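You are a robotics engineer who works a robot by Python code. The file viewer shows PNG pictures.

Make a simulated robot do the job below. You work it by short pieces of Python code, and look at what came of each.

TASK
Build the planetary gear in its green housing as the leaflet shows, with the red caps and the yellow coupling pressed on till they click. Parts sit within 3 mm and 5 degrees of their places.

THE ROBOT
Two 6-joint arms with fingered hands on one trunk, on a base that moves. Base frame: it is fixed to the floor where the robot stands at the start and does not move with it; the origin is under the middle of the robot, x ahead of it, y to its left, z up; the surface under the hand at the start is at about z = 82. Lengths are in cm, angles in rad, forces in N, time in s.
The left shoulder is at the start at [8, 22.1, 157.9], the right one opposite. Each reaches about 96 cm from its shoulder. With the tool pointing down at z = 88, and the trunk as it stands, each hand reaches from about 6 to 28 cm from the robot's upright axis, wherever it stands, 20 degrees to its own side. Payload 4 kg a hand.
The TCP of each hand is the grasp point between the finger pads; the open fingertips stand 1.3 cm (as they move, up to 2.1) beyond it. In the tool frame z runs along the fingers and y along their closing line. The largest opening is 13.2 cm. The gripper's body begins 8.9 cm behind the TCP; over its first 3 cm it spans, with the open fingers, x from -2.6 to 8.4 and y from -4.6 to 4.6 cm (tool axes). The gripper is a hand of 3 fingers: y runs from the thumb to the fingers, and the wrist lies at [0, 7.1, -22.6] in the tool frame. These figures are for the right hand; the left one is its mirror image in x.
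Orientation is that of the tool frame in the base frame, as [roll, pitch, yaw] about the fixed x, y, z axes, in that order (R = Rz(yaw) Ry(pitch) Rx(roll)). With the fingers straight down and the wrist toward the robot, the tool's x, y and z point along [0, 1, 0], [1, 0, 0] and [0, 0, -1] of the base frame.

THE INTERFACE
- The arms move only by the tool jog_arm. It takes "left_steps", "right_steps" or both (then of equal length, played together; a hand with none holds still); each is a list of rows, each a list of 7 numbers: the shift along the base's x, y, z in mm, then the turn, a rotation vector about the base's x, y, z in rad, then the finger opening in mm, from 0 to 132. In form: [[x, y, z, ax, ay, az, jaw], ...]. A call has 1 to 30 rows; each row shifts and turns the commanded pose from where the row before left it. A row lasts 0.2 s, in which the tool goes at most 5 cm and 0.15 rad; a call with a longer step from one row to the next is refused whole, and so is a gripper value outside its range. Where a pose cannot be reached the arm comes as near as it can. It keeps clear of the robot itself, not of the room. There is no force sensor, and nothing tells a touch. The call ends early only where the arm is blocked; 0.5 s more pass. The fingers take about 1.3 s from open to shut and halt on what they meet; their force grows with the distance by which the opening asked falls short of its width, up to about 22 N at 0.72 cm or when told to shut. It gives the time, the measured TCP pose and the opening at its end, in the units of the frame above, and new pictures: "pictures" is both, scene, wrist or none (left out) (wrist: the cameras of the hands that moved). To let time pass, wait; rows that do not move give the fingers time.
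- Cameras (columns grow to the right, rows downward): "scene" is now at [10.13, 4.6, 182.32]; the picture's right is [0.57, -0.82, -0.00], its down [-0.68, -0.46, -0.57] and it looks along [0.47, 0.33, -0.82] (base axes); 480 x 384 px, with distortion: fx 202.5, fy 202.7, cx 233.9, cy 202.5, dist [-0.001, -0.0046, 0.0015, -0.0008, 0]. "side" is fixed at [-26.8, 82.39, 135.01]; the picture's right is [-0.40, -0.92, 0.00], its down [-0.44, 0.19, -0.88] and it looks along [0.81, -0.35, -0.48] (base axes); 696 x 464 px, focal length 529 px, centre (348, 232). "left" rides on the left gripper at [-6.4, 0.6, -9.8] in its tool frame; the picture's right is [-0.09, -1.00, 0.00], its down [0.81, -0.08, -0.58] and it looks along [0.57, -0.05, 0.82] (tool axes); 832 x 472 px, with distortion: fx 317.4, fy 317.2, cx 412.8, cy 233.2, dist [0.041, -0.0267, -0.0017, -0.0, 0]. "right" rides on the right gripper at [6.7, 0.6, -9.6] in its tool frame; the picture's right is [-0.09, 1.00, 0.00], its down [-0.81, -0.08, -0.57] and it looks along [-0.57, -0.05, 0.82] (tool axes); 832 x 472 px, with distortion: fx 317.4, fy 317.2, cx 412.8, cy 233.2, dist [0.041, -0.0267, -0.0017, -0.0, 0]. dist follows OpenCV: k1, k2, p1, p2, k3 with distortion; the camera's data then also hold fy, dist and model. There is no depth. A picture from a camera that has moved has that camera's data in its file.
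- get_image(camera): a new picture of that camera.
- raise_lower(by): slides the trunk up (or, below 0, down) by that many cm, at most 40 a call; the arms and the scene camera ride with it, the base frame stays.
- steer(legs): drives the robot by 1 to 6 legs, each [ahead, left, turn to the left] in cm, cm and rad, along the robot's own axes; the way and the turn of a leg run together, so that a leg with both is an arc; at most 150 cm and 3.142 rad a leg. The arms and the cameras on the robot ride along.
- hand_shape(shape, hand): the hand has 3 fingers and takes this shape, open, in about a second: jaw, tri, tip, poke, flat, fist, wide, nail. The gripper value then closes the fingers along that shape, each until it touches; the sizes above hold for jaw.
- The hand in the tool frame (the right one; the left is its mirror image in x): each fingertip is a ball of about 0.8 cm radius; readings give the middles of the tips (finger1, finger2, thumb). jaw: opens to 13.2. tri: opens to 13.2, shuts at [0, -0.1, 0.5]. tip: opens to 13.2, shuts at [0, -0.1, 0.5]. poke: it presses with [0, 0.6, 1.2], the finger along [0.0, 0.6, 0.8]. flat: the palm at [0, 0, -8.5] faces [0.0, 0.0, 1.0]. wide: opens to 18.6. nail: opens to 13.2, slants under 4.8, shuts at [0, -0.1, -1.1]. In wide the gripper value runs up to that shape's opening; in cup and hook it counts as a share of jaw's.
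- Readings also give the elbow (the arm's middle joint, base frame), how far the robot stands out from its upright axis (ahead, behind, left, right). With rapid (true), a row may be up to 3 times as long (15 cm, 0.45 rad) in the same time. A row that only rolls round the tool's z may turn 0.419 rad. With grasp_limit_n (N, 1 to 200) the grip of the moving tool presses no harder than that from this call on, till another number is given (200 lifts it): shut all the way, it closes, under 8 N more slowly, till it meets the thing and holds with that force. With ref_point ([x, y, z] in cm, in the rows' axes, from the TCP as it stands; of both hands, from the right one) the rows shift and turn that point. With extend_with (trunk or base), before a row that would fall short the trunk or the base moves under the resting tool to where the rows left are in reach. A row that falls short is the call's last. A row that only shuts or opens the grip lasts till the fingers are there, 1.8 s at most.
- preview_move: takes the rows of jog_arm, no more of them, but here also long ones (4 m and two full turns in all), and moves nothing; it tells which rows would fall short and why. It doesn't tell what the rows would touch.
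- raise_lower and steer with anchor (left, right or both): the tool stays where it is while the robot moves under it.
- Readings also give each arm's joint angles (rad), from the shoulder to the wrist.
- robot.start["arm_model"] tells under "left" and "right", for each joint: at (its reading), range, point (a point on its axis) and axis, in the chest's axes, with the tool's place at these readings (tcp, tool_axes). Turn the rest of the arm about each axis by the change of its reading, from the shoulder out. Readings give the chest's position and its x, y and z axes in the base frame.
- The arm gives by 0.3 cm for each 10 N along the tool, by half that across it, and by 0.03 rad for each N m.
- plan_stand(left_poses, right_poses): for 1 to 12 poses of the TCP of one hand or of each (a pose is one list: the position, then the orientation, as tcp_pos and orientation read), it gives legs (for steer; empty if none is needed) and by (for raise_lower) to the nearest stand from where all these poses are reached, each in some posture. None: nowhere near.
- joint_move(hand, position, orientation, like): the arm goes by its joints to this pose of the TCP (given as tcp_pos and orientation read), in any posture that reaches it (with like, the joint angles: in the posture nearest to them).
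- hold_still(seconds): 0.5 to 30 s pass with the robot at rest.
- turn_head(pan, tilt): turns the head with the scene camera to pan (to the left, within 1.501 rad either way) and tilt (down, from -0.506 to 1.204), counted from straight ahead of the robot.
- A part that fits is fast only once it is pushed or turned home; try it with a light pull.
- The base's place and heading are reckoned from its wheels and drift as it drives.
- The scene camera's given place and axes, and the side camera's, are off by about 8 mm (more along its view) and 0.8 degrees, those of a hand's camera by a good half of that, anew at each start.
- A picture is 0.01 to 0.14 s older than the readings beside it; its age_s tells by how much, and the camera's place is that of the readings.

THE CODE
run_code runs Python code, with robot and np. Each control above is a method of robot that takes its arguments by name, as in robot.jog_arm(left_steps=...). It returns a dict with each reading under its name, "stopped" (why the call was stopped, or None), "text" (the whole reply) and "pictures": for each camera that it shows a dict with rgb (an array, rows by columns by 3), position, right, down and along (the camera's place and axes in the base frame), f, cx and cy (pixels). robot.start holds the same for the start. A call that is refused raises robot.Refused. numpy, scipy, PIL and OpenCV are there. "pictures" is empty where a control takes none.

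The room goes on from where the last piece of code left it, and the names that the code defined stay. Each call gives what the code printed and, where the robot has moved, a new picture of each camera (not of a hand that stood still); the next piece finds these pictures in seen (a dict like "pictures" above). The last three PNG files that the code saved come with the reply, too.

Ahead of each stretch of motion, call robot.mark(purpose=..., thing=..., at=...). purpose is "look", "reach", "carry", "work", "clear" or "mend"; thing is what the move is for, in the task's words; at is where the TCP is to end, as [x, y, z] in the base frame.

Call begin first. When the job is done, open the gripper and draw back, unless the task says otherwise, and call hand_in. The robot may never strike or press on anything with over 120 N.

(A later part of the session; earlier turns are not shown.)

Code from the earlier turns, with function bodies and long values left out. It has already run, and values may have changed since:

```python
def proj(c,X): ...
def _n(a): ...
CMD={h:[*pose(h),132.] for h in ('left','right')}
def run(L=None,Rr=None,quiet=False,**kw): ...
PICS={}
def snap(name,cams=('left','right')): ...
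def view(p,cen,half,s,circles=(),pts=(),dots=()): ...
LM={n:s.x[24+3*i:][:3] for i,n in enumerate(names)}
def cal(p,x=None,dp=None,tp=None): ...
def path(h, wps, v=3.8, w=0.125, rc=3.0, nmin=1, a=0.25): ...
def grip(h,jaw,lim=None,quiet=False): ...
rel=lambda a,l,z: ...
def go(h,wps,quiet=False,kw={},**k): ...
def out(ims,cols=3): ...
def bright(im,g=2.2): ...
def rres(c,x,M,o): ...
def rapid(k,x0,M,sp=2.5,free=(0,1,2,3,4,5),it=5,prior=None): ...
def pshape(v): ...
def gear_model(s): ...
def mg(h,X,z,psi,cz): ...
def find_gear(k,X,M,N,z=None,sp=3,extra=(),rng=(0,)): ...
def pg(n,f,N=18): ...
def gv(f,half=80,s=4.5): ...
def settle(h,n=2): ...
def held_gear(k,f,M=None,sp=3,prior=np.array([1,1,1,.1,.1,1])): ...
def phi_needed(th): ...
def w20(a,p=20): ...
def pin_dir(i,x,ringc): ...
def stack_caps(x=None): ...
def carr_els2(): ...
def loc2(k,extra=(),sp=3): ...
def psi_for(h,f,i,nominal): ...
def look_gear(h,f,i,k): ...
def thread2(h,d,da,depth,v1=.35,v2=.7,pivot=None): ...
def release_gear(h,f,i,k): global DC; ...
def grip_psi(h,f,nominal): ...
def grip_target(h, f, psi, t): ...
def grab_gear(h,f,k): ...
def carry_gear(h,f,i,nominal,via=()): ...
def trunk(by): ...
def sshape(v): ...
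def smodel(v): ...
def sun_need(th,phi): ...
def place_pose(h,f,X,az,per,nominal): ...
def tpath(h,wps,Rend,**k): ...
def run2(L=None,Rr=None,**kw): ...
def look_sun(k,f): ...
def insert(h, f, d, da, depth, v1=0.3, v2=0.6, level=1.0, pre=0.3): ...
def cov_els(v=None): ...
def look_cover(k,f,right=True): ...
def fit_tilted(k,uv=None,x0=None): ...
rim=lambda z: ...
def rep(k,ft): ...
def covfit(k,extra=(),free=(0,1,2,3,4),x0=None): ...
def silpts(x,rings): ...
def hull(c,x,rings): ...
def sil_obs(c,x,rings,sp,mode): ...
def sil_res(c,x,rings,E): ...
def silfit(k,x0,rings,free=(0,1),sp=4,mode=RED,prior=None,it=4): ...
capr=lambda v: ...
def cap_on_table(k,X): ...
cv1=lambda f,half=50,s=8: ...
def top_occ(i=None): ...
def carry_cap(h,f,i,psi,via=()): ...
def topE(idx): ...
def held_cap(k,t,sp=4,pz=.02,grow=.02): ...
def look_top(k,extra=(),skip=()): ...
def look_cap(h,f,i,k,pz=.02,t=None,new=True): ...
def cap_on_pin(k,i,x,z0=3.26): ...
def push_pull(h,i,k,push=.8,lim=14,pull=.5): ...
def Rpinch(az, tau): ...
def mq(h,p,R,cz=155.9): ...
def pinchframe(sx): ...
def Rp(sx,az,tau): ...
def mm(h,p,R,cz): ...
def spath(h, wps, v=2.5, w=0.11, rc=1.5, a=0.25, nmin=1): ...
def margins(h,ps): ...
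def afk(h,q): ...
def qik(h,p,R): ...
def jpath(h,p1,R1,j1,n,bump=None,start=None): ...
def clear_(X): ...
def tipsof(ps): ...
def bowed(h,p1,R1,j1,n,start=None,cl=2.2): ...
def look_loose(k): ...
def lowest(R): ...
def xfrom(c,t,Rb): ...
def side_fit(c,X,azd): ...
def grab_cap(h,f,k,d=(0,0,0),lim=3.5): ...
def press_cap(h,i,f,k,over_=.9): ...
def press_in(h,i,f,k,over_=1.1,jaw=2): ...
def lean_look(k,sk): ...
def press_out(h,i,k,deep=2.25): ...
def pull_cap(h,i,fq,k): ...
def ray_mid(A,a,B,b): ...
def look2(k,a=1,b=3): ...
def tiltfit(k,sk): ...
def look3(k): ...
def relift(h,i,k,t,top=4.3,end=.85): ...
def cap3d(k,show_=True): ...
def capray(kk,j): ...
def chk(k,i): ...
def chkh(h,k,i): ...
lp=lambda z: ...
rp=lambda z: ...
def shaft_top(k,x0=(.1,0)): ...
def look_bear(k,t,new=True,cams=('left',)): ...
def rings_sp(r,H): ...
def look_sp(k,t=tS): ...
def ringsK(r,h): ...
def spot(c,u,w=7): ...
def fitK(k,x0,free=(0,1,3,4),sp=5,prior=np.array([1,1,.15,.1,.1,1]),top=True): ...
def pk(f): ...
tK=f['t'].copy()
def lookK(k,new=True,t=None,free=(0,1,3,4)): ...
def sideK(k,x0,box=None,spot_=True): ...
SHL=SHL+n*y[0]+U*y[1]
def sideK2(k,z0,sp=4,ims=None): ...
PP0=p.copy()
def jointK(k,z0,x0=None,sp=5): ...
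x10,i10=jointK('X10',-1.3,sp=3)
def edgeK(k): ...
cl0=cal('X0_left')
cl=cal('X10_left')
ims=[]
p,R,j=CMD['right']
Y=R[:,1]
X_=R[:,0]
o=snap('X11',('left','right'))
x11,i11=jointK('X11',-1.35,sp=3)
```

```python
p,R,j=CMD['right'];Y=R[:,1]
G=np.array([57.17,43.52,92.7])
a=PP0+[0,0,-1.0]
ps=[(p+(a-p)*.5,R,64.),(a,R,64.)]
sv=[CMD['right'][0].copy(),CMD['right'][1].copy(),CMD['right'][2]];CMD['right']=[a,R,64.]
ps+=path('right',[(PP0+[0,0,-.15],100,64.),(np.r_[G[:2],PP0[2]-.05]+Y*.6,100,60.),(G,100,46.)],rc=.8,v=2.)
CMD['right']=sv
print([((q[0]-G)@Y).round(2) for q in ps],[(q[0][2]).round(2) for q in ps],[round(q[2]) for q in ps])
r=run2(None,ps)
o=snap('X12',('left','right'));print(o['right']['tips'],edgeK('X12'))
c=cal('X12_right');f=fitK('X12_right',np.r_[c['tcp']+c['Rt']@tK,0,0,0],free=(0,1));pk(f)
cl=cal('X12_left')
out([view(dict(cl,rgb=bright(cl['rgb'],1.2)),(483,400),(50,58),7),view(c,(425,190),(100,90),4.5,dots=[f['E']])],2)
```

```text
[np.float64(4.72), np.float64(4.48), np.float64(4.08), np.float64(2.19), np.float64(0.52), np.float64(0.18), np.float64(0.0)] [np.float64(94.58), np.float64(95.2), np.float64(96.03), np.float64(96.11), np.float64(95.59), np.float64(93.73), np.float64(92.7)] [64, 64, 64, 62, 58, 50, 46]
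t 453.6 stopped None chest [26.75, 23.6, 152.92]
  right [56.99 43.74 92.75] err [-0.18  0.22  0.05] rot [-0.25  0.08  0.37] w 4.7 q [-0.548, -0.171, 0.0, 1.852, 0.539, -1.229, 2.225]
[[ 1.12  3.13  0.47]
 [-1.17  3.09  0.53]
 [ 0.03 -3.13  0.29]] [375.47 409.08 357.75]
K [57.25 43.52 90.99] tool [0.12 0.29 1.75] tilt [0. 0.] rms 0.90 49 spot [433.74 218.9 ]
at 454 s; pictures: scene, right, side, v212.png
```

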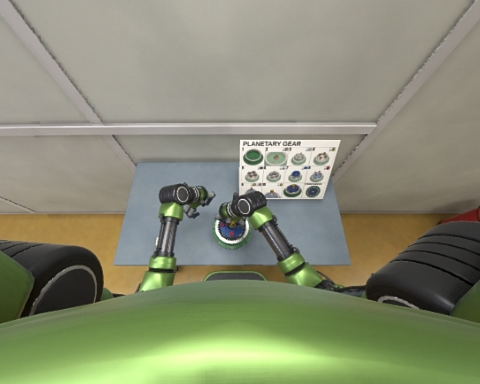

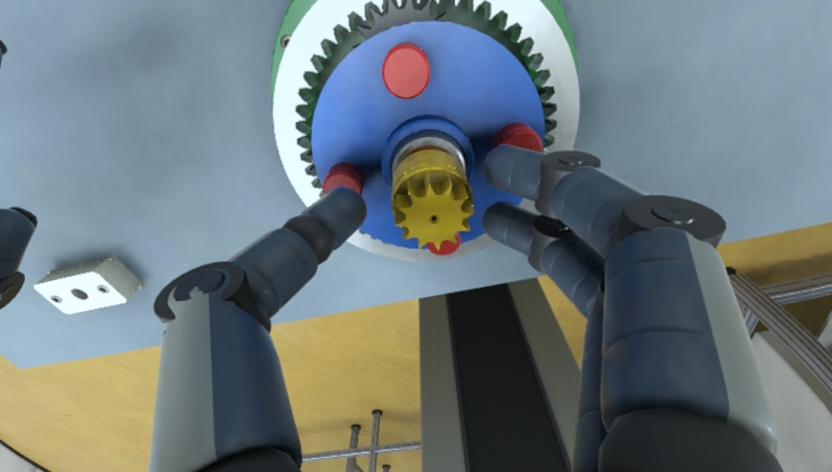

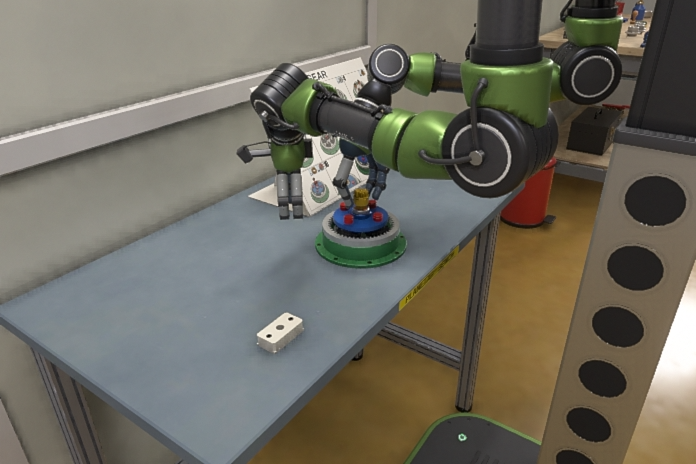

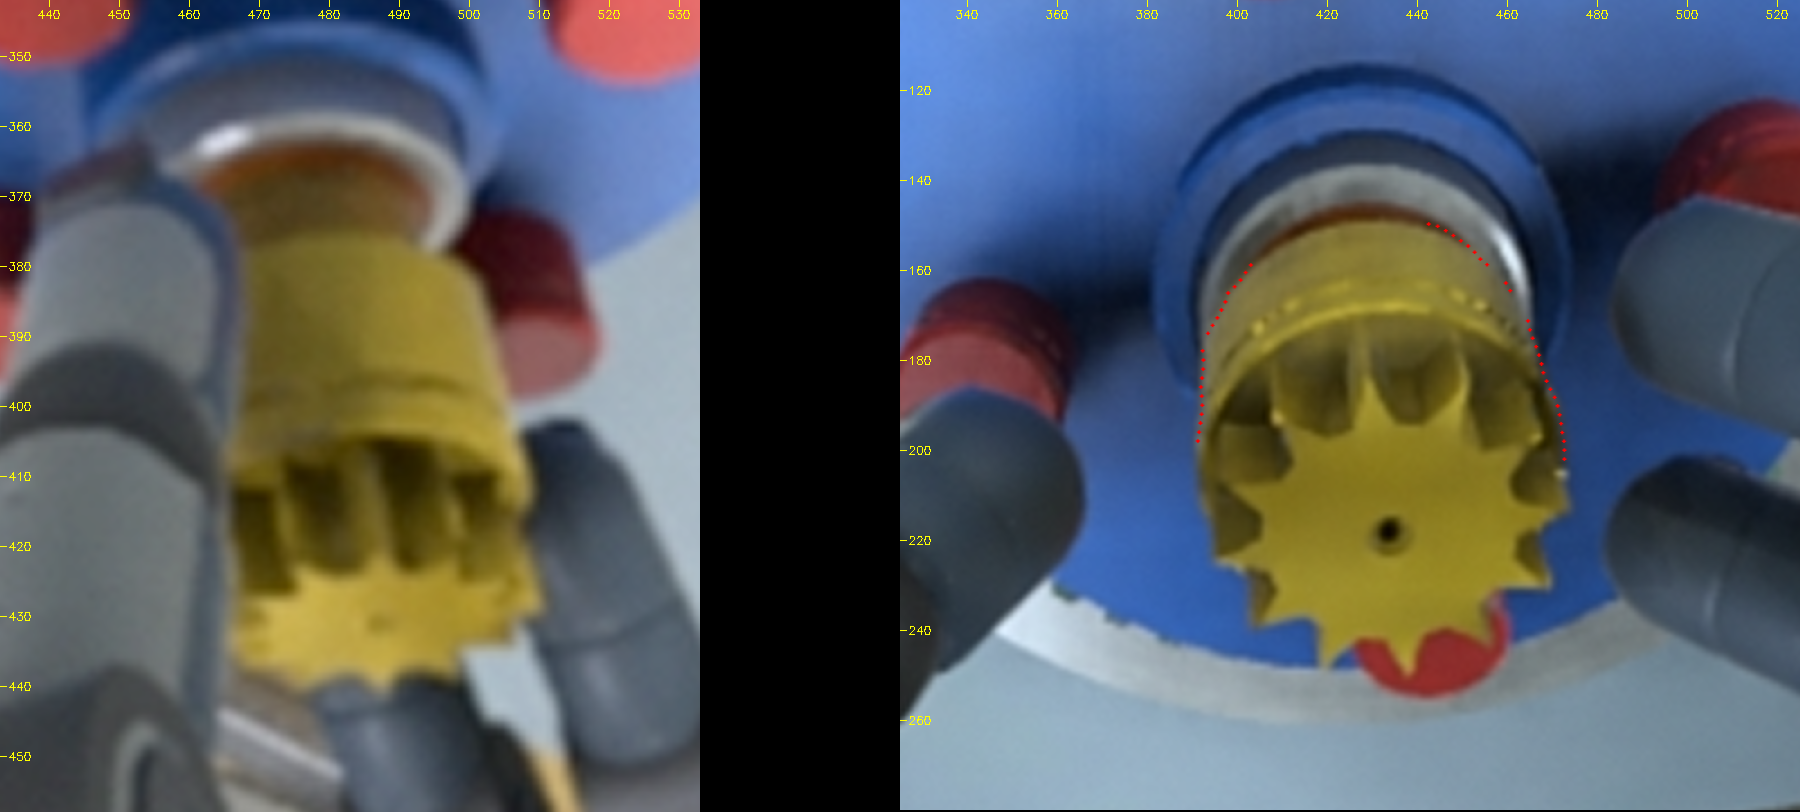

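```python
p,R,j=CMD['right'];p1=p+R@np.array([.1,.1,0])
r=run(Rr=[(p1,R,40.),(p1,R,0.)],grasp_limit_n=1.5)
o=snap('X13',('left','right'));print(o['right']['tips'],edgeK('X13'))
r=run(Rr=[(p1+[0,0,z],R,0.) for z in (.2,.45,.7)])
o=snap('X14',('left','right'));print(o['right']['tips'],edgeK('X14'))
ims=[]
for k in ('X13','X14'):
    cl=cal(k+'_left');c=cal(k+'_right');ims+=[view(dict(cl,rgb=bright(cl['rgb'],1.2)),(483,385),(70,70),6),view(c,(425,190),(100,93),4.5)]
out(ims,2)
```

```text
t 455.3 stopped None chest [26.75, 23.59, 152.92]
  right [57.22 43.55 92.65] err [-0.08  0.09 -0.05] rot [-0.15  0.13  0.37] w 2.31 q [-0.541, -0.171, 0.0, 1.852, 0.543, -1.23, 2.218]
[[ 1.15  1.98  0.52]
 [-1.23  1.88  0.43]
 [ 0.08 -2.1   0.41]] [375.13 401.63 357.78]
t 456.3 stopped None chest [26.76, 23.59, 152.92]
  right [57.24 43.79 93.25] err [-0.06  0.33 -0.15] rot [0.04 0.14 0.2 ] w 2.32 q [-0.539, -0.169, 0.0, 1.868, 0.539, -1.244, 2.227]
[[ 1.15  1.95  0.59]
 [-1.17  2.02  0.4 ]
 [ 0.08 -2.1   0.41]] [374.63 414.07 357.62]
at 456 s; pictures: scene, right, side, v213.png
```

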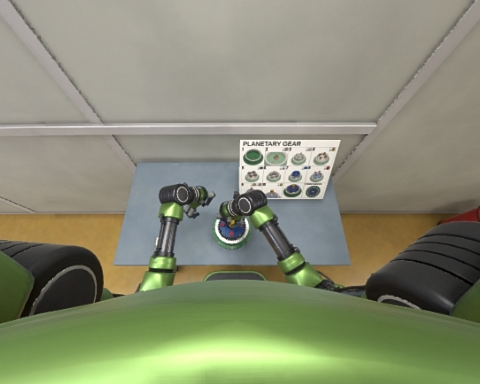

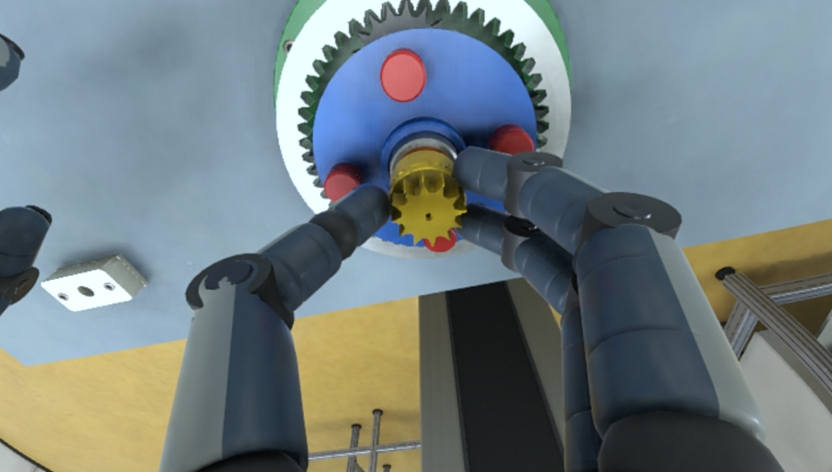

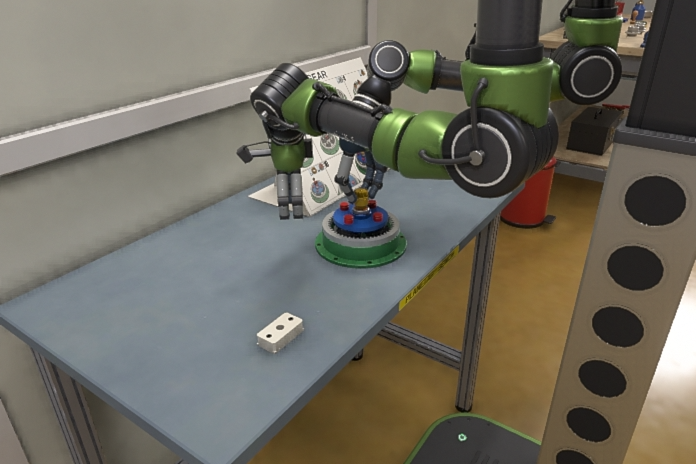

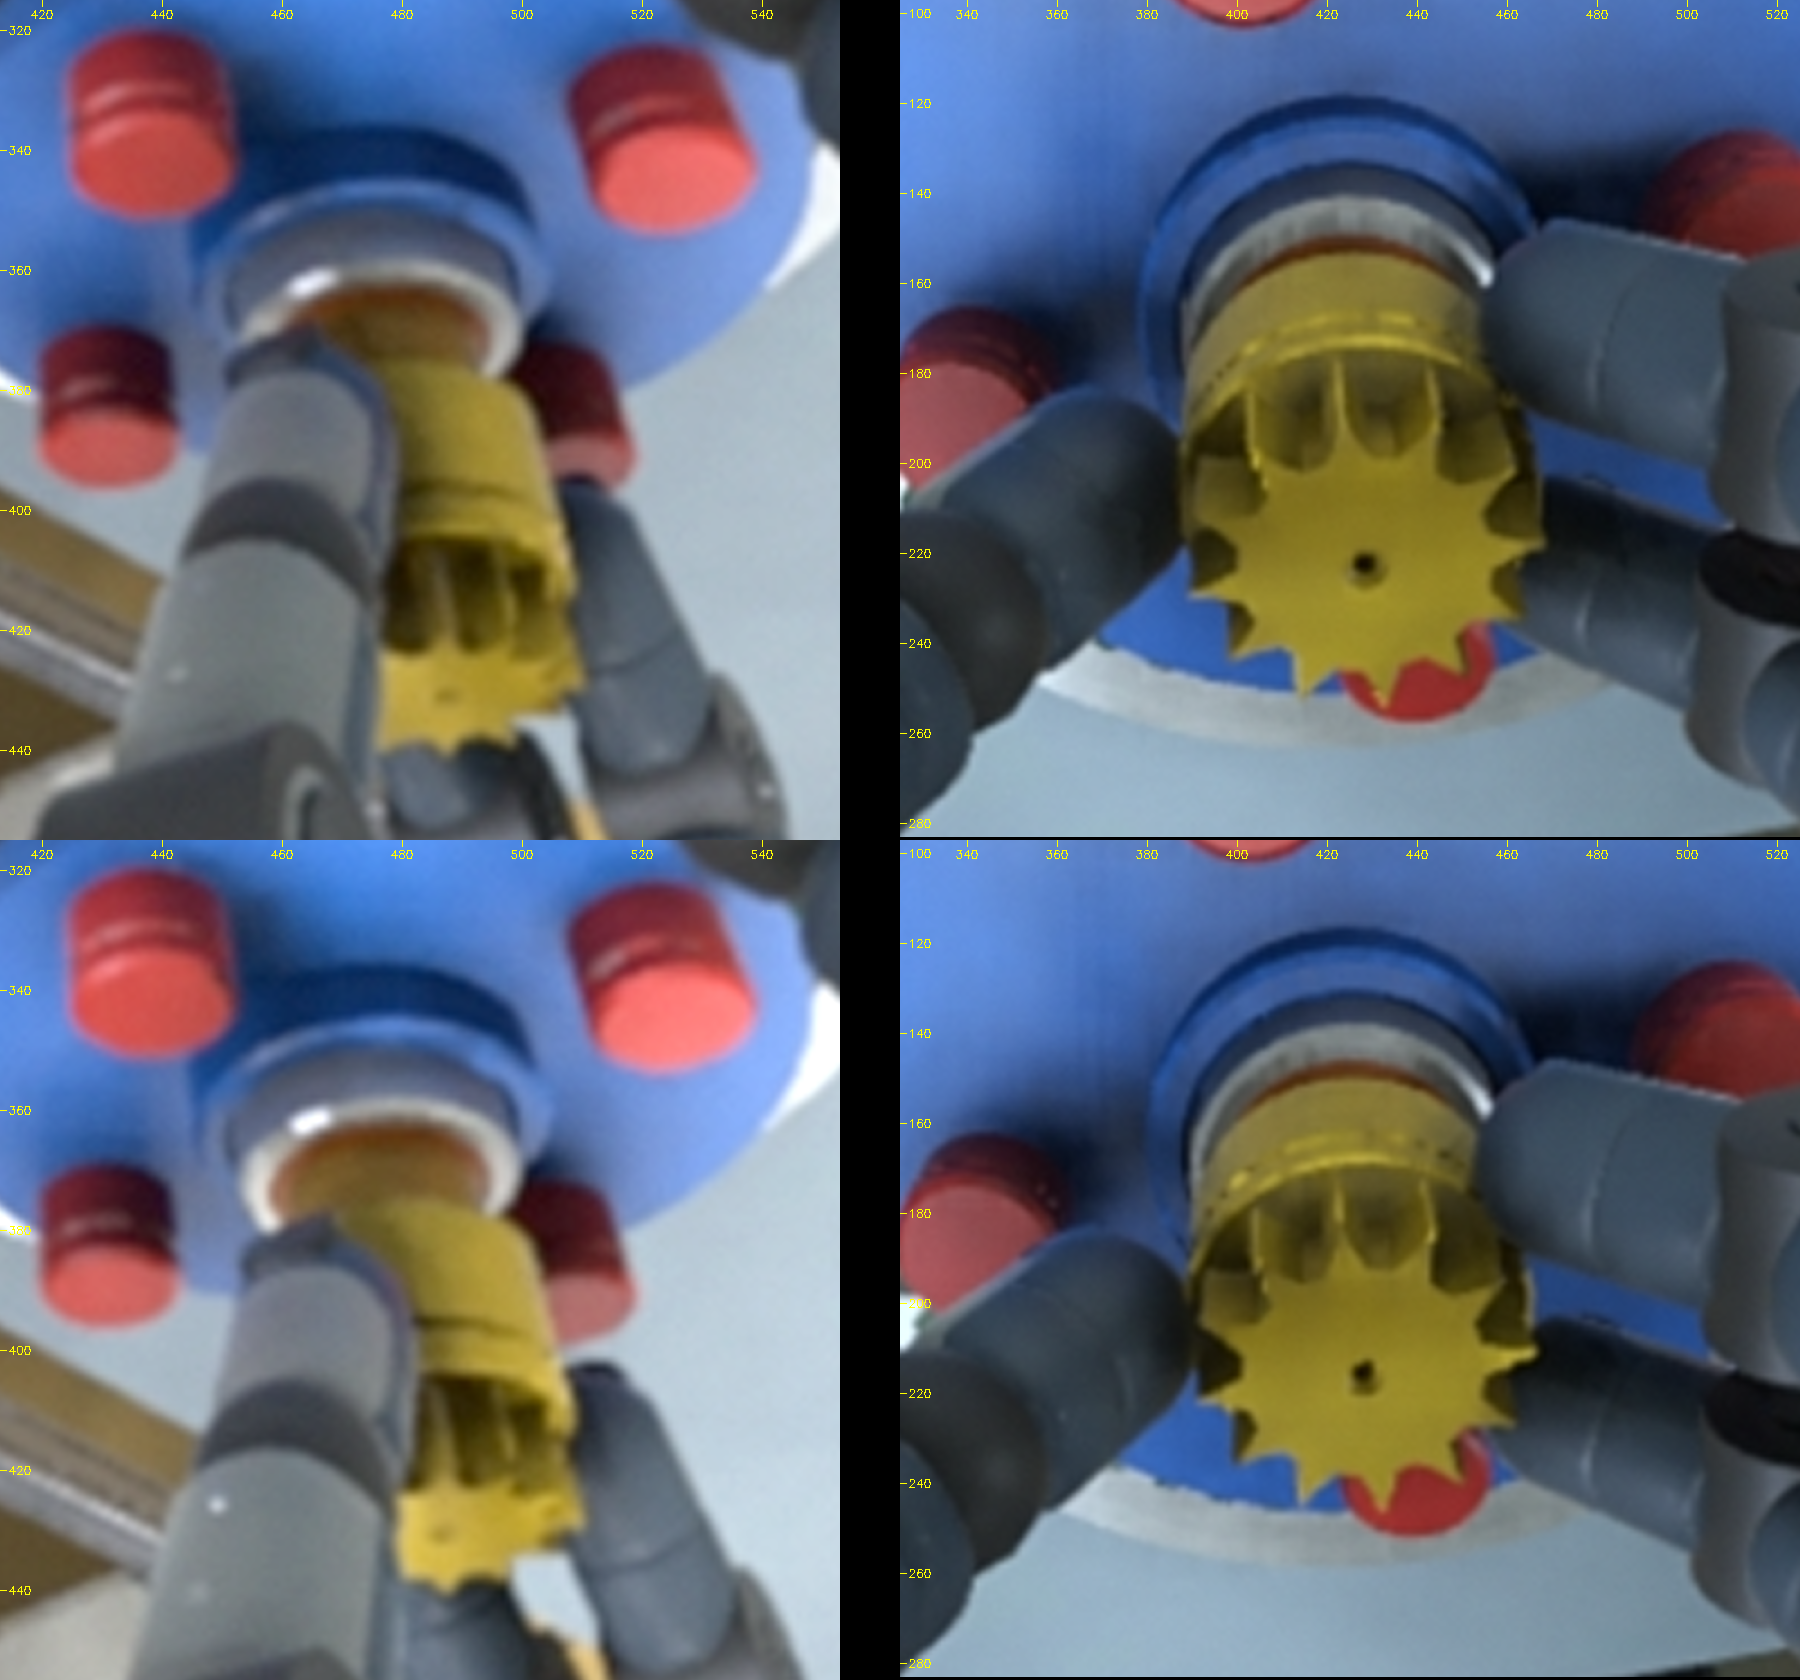

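```python
p,R,j=CMD['right']
r=run(Rr=[(p+[0,0,z],R,0.) for z in (0,.2,.42)],grasp_limit_n=4)
o=snap('X15',('left','right'));print(o['right']['tips'],edgeK('X15'))
ims=[]
for k in ('X14','X15'):
    cl=cal(k+'_left');c=cal(k+'_right');ims+=[view(dict(cl,rgb=bright(cl['rgb'],1.2)),(483,375),(80,80),5.3),view(c,(425,190),(100,93),4.5)]
out(ims,2)
```

```text
t 457.3 stopped None chest [26.77, 23.6, 152.92]
  right [57.17 43.7  93.74] err [-0.13  0.24 -0.08] rot [0.04 0.14 0.2 ] w 2.02 q [-0.539, -0.169, 0.0, 1.881, 0.538, -1.258, 2.236]
[[ 1.2   1.74  0.61]
 [-1.13  1.97  0.42]
 [ 0.07 -1.92  0.45]] [375.03 407.14 357.7 ]
at 457 s; pictures: scene, right, side, v214.png
```

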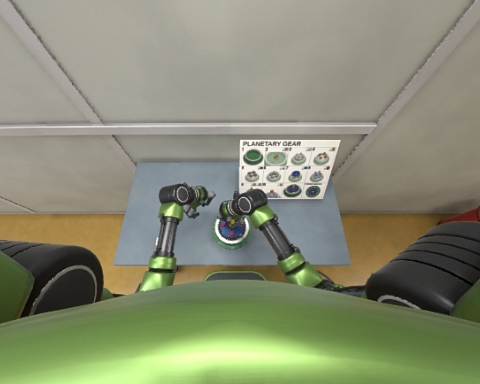

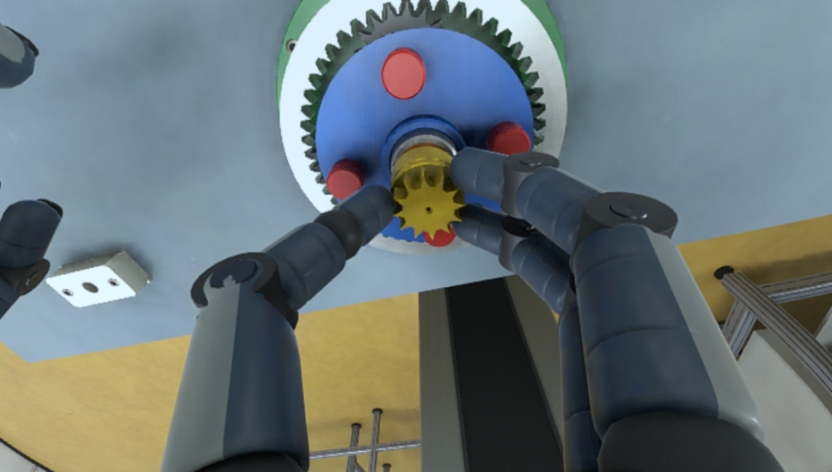

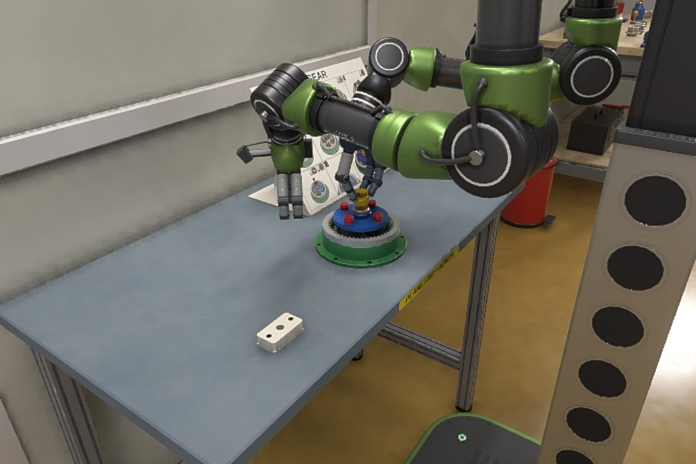

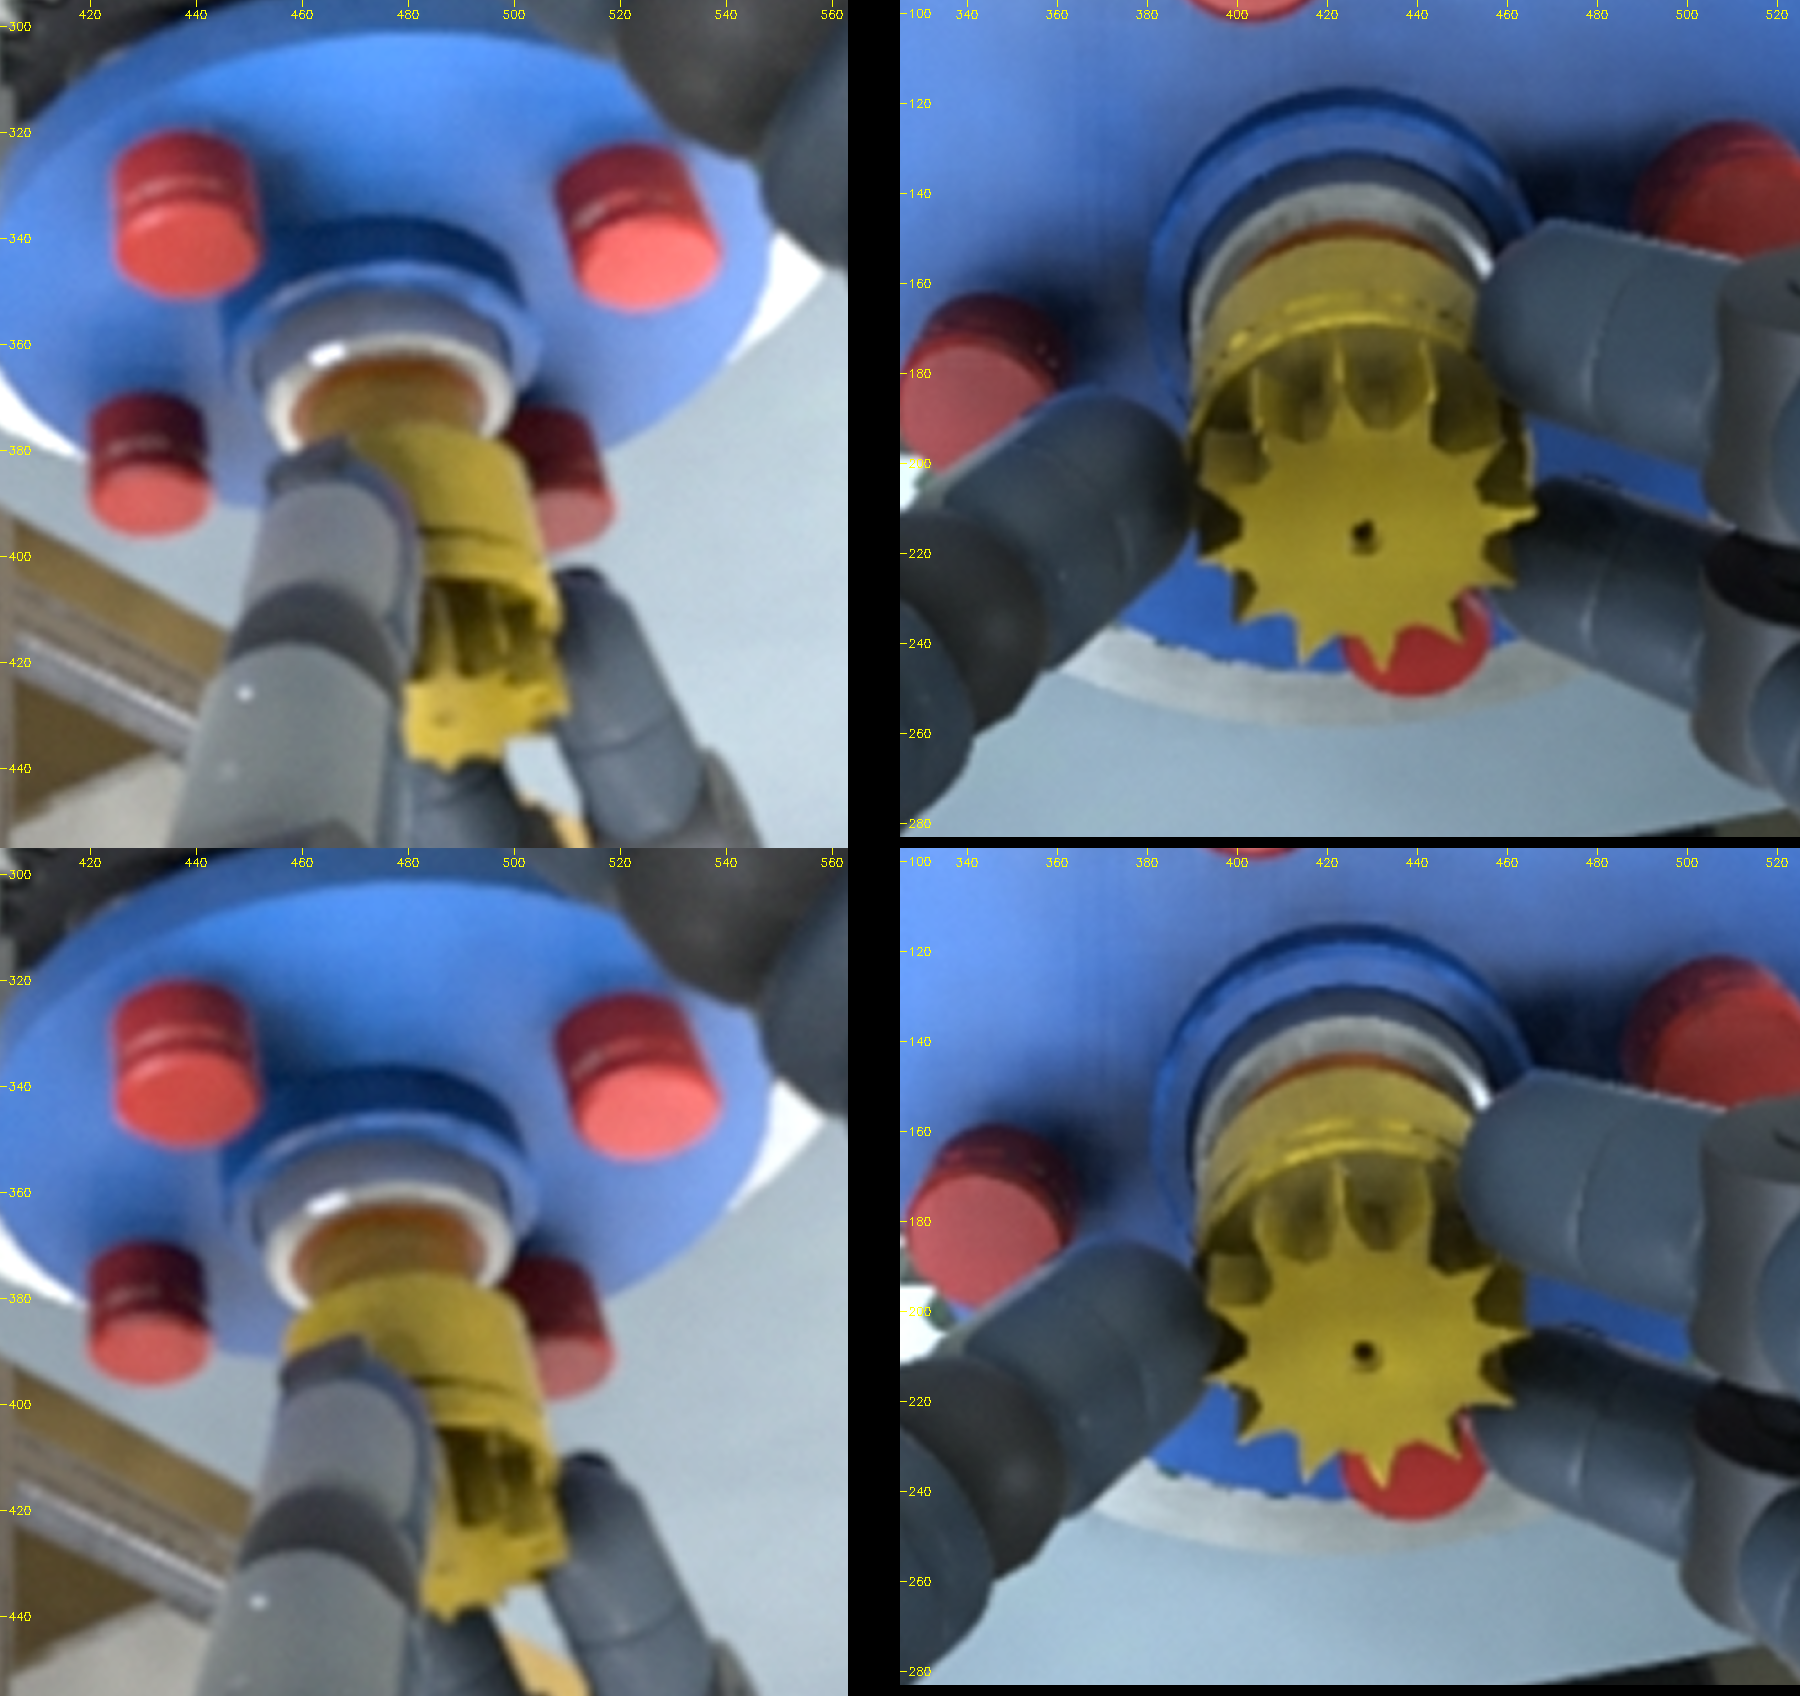

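```python
p,R,j=CMD['right'];p2=p+[0,0,-1.45]
r=run(Rr=[(p,R,32.),(p+[0,0,-.7],R,32.),(p2,R,32.),(p2,R,0.)],grasp_limit_n=4)
o=snap('X16',('left','right'));print(o['right']['tips'],edgeK('X16'))
r=run(Rr=[(p2+[0,0,z],R,0.) for z in (.17,.34,.5)])
o=snap('X17',('left','right'));print(o['right']['tips'],edgeK('X17'))
ims=[]
for k in ('X16','X17'):
    cl=cal(k+'_left');c=cal(k+'_right');ims+=[view(dict(cl,rgb=bright(cl['rgb'],1.2)),(483,375),(80,80),5.3),view(c,(425,190),(100,93),4.5)]
out(ims,2)
```

```text
t 460.4 stopped None chest [26.74, 23.61, 152.92]
  right [57.13 43.64 92.36] err [-0.17  0.18 -0.01] rot [-0.13  0.07  0.32] w 2.15 q [-0.541, -0.171, 0.0, 1.841, 0.545, -1.222, 2.213]
[[ 1.28  1.99  0.53]
 [-1.24  1.98  0.58]
 [ 0.07 -2.02  0.42]] [375.16 401.66 355.03]
t 461.4 stopped None chest [26.77, 23.63, 152.92]
  right [57.16 43.52 92.67] err [-0.14  0.06 -0.2 ] rot [-0.13  0.07  0.32] w 2.14 q [-0.539, -0.173, 0.0, 1.854, 0.543, -1.232, 2.218]
[[ 1.28  1.99  0.53]
 [-1.24  1.98  0.58]
 [ 0.07 -2.02  0.42]] [376.63 396.86 358.61]
at 461 s; pictures: scene, right, side, v215.png
```

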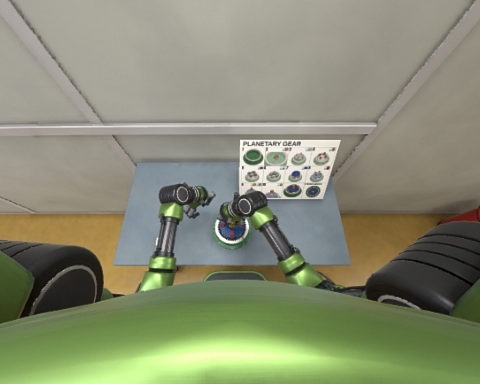

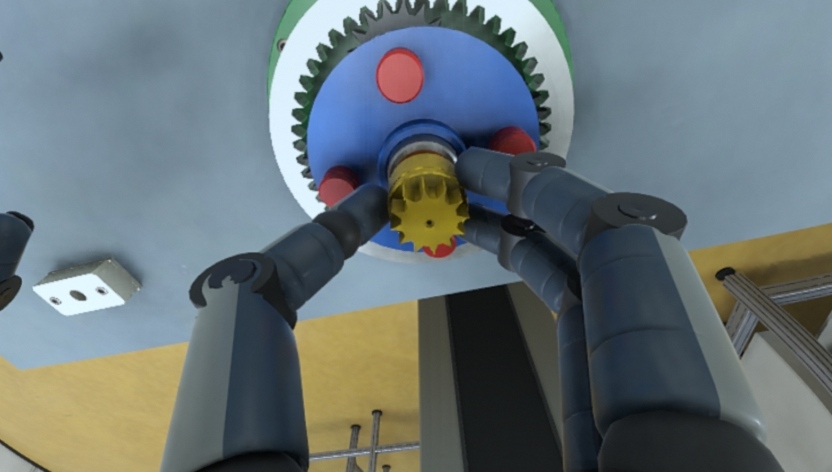

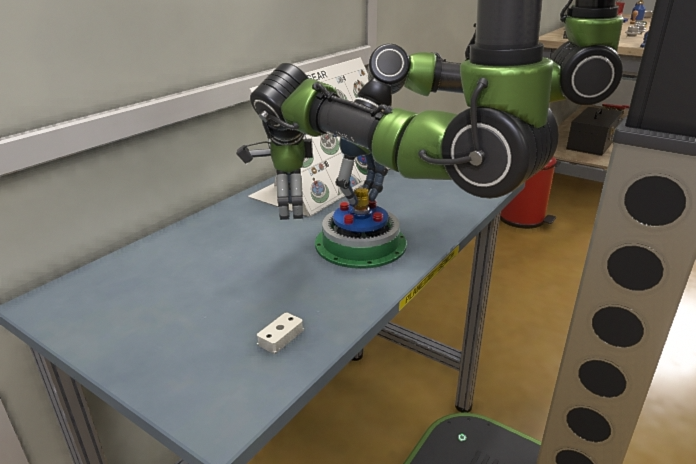

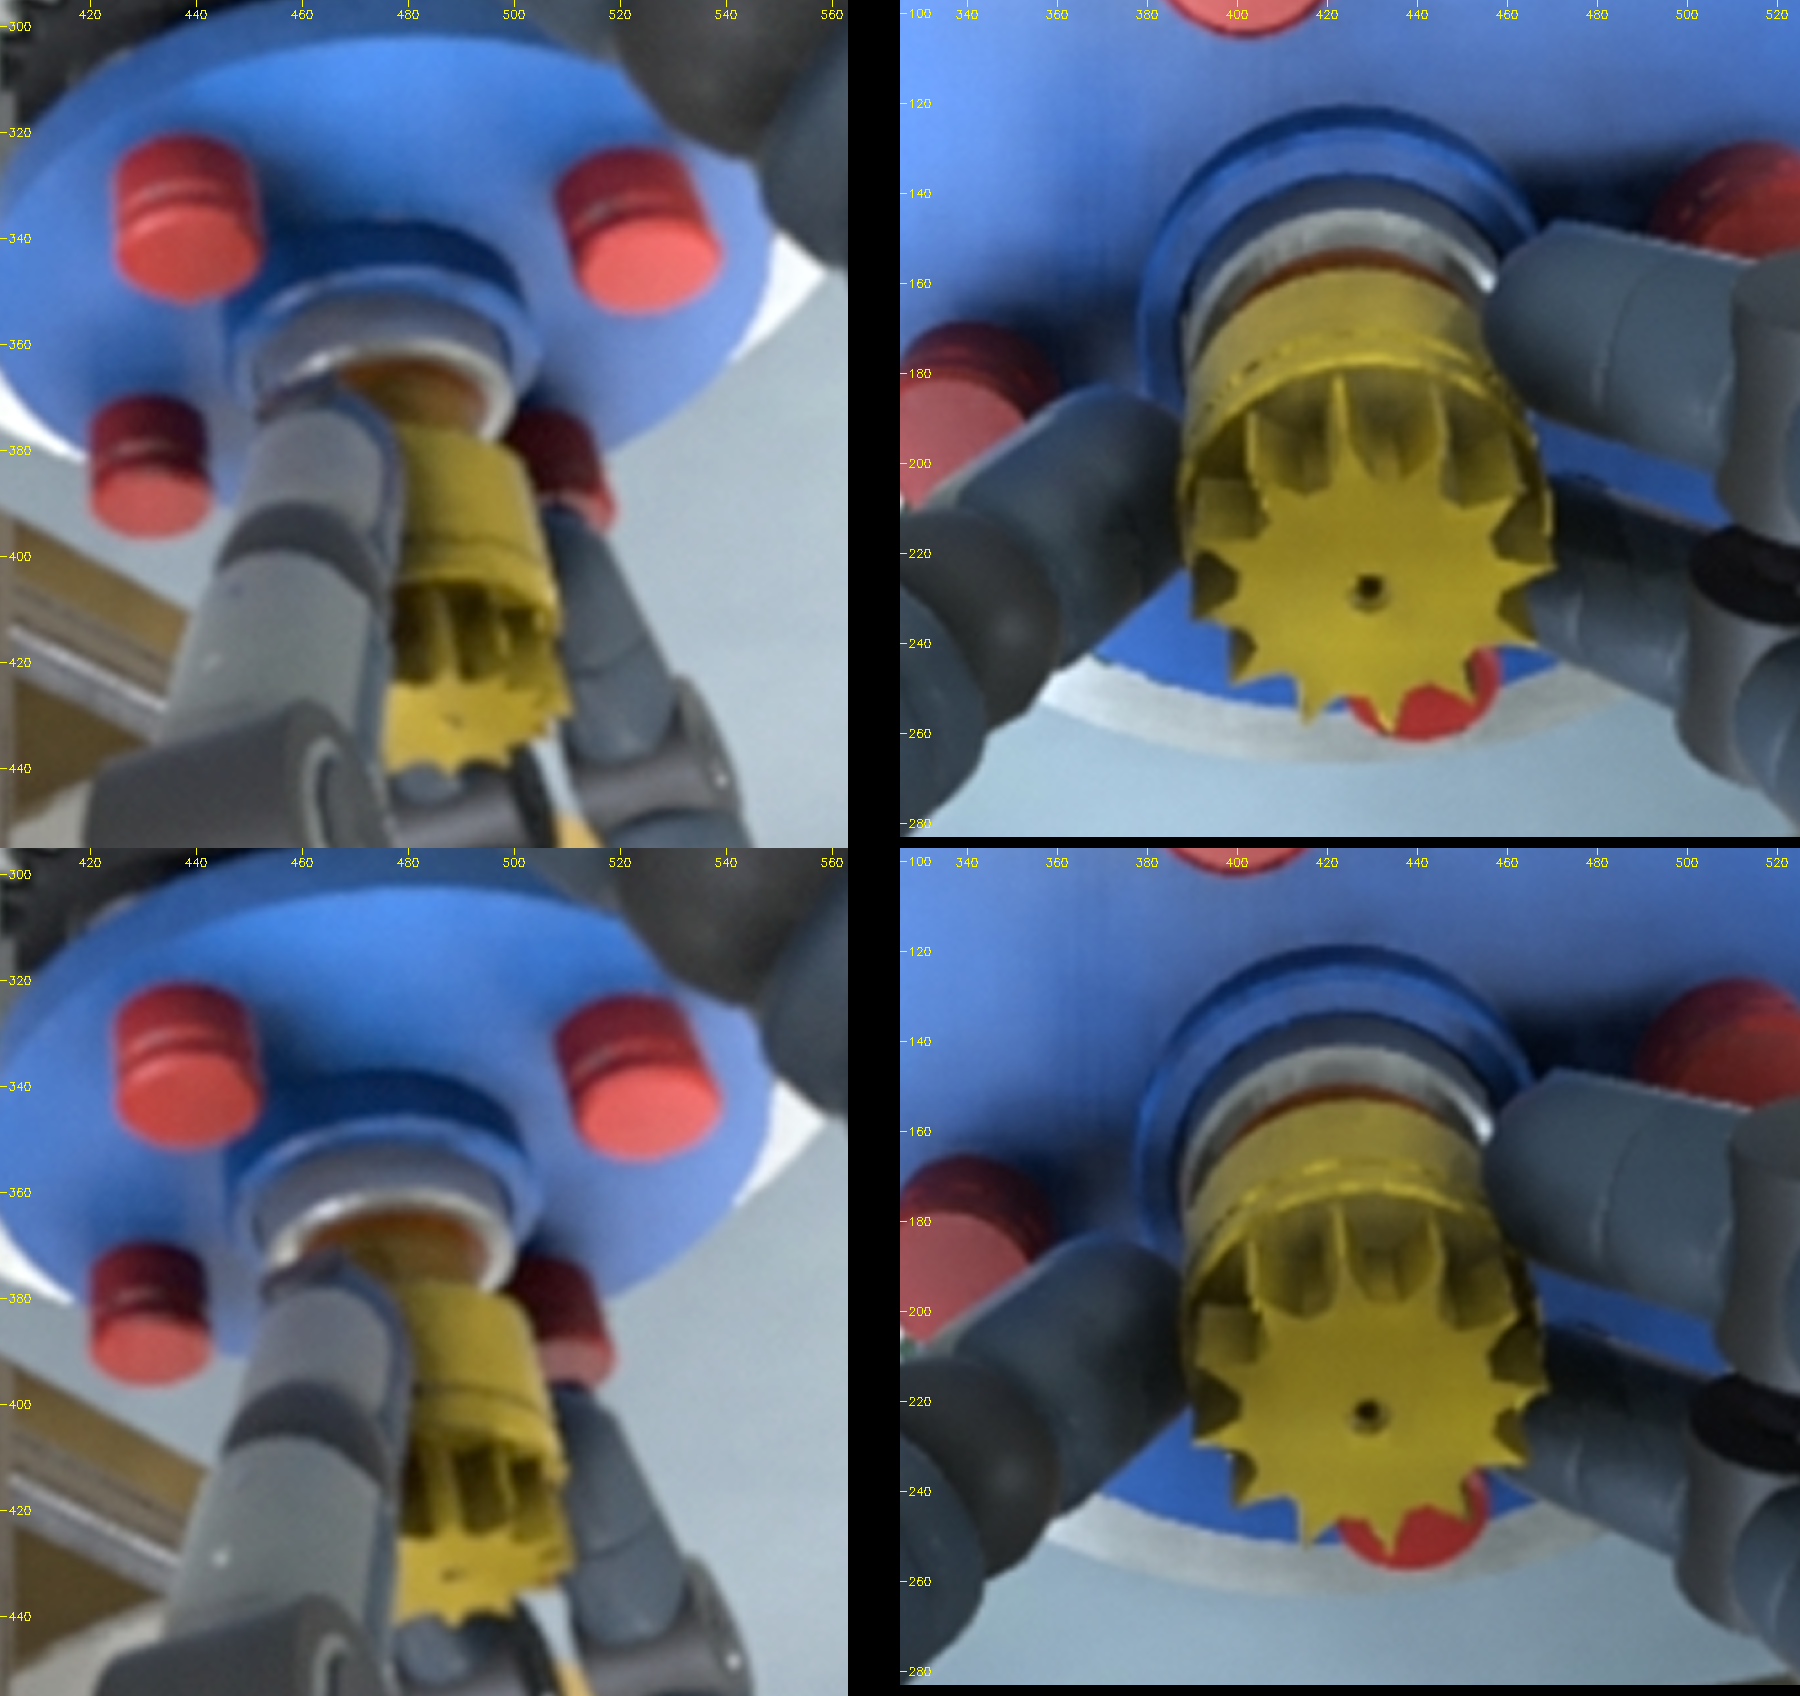

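```python
RE=rel(39,-16,98)
robot.mark(purpose='clear',thing='yellow coupling',at=list(RE.round(1)))
r=grip('right',56.,200)
p,R,j=CMD['right']
r=go('right',[(p+[0,0,5.2],100,70.),(RE,100,100.)],rc=1.8)
o=snap('Y0',('left','right','scene','side'));print(edgeK('Y0'))
cl=cal('Y0_left');c=cal('Y0_right')
out([view(dict(cl,rgb=bright(cl['rgb'],1.2)),(470,335),(135,135),3.5),view(c,LM['ring']+[0,0,2],(135,135),3.5)],2)
```

```text
t 462.8 stopped None chest [26.75, 23.59, 152.93]
  right [57.28 43.61 92.82] err [-0.02  0.15 -0.05] rot [-0.13  0.07  0.32] w 5.54 q [-0.539, -0.173, 0.0, 1.859, 0.541, -1.236, 2.22]
  tips [[1.17, 3.58, 0.51], [-1.2, 3.58, 0.49], [0.08, -3.77, 0.42]]
t 464.8 stopped None chest [26.78, 23.56, 152.92]
  right [67.81 30.35 97.83] err [-0.13  0.1  -0.17] rot [-0.01  0.12  0.32] w 10.13 q [0.021, -0.223, 0.0, 2.049, 0.695, -1.67, 1.85]
[375.56 401.74 357.81]
at 465 s; pictures: scene, right, side, v216.png
```

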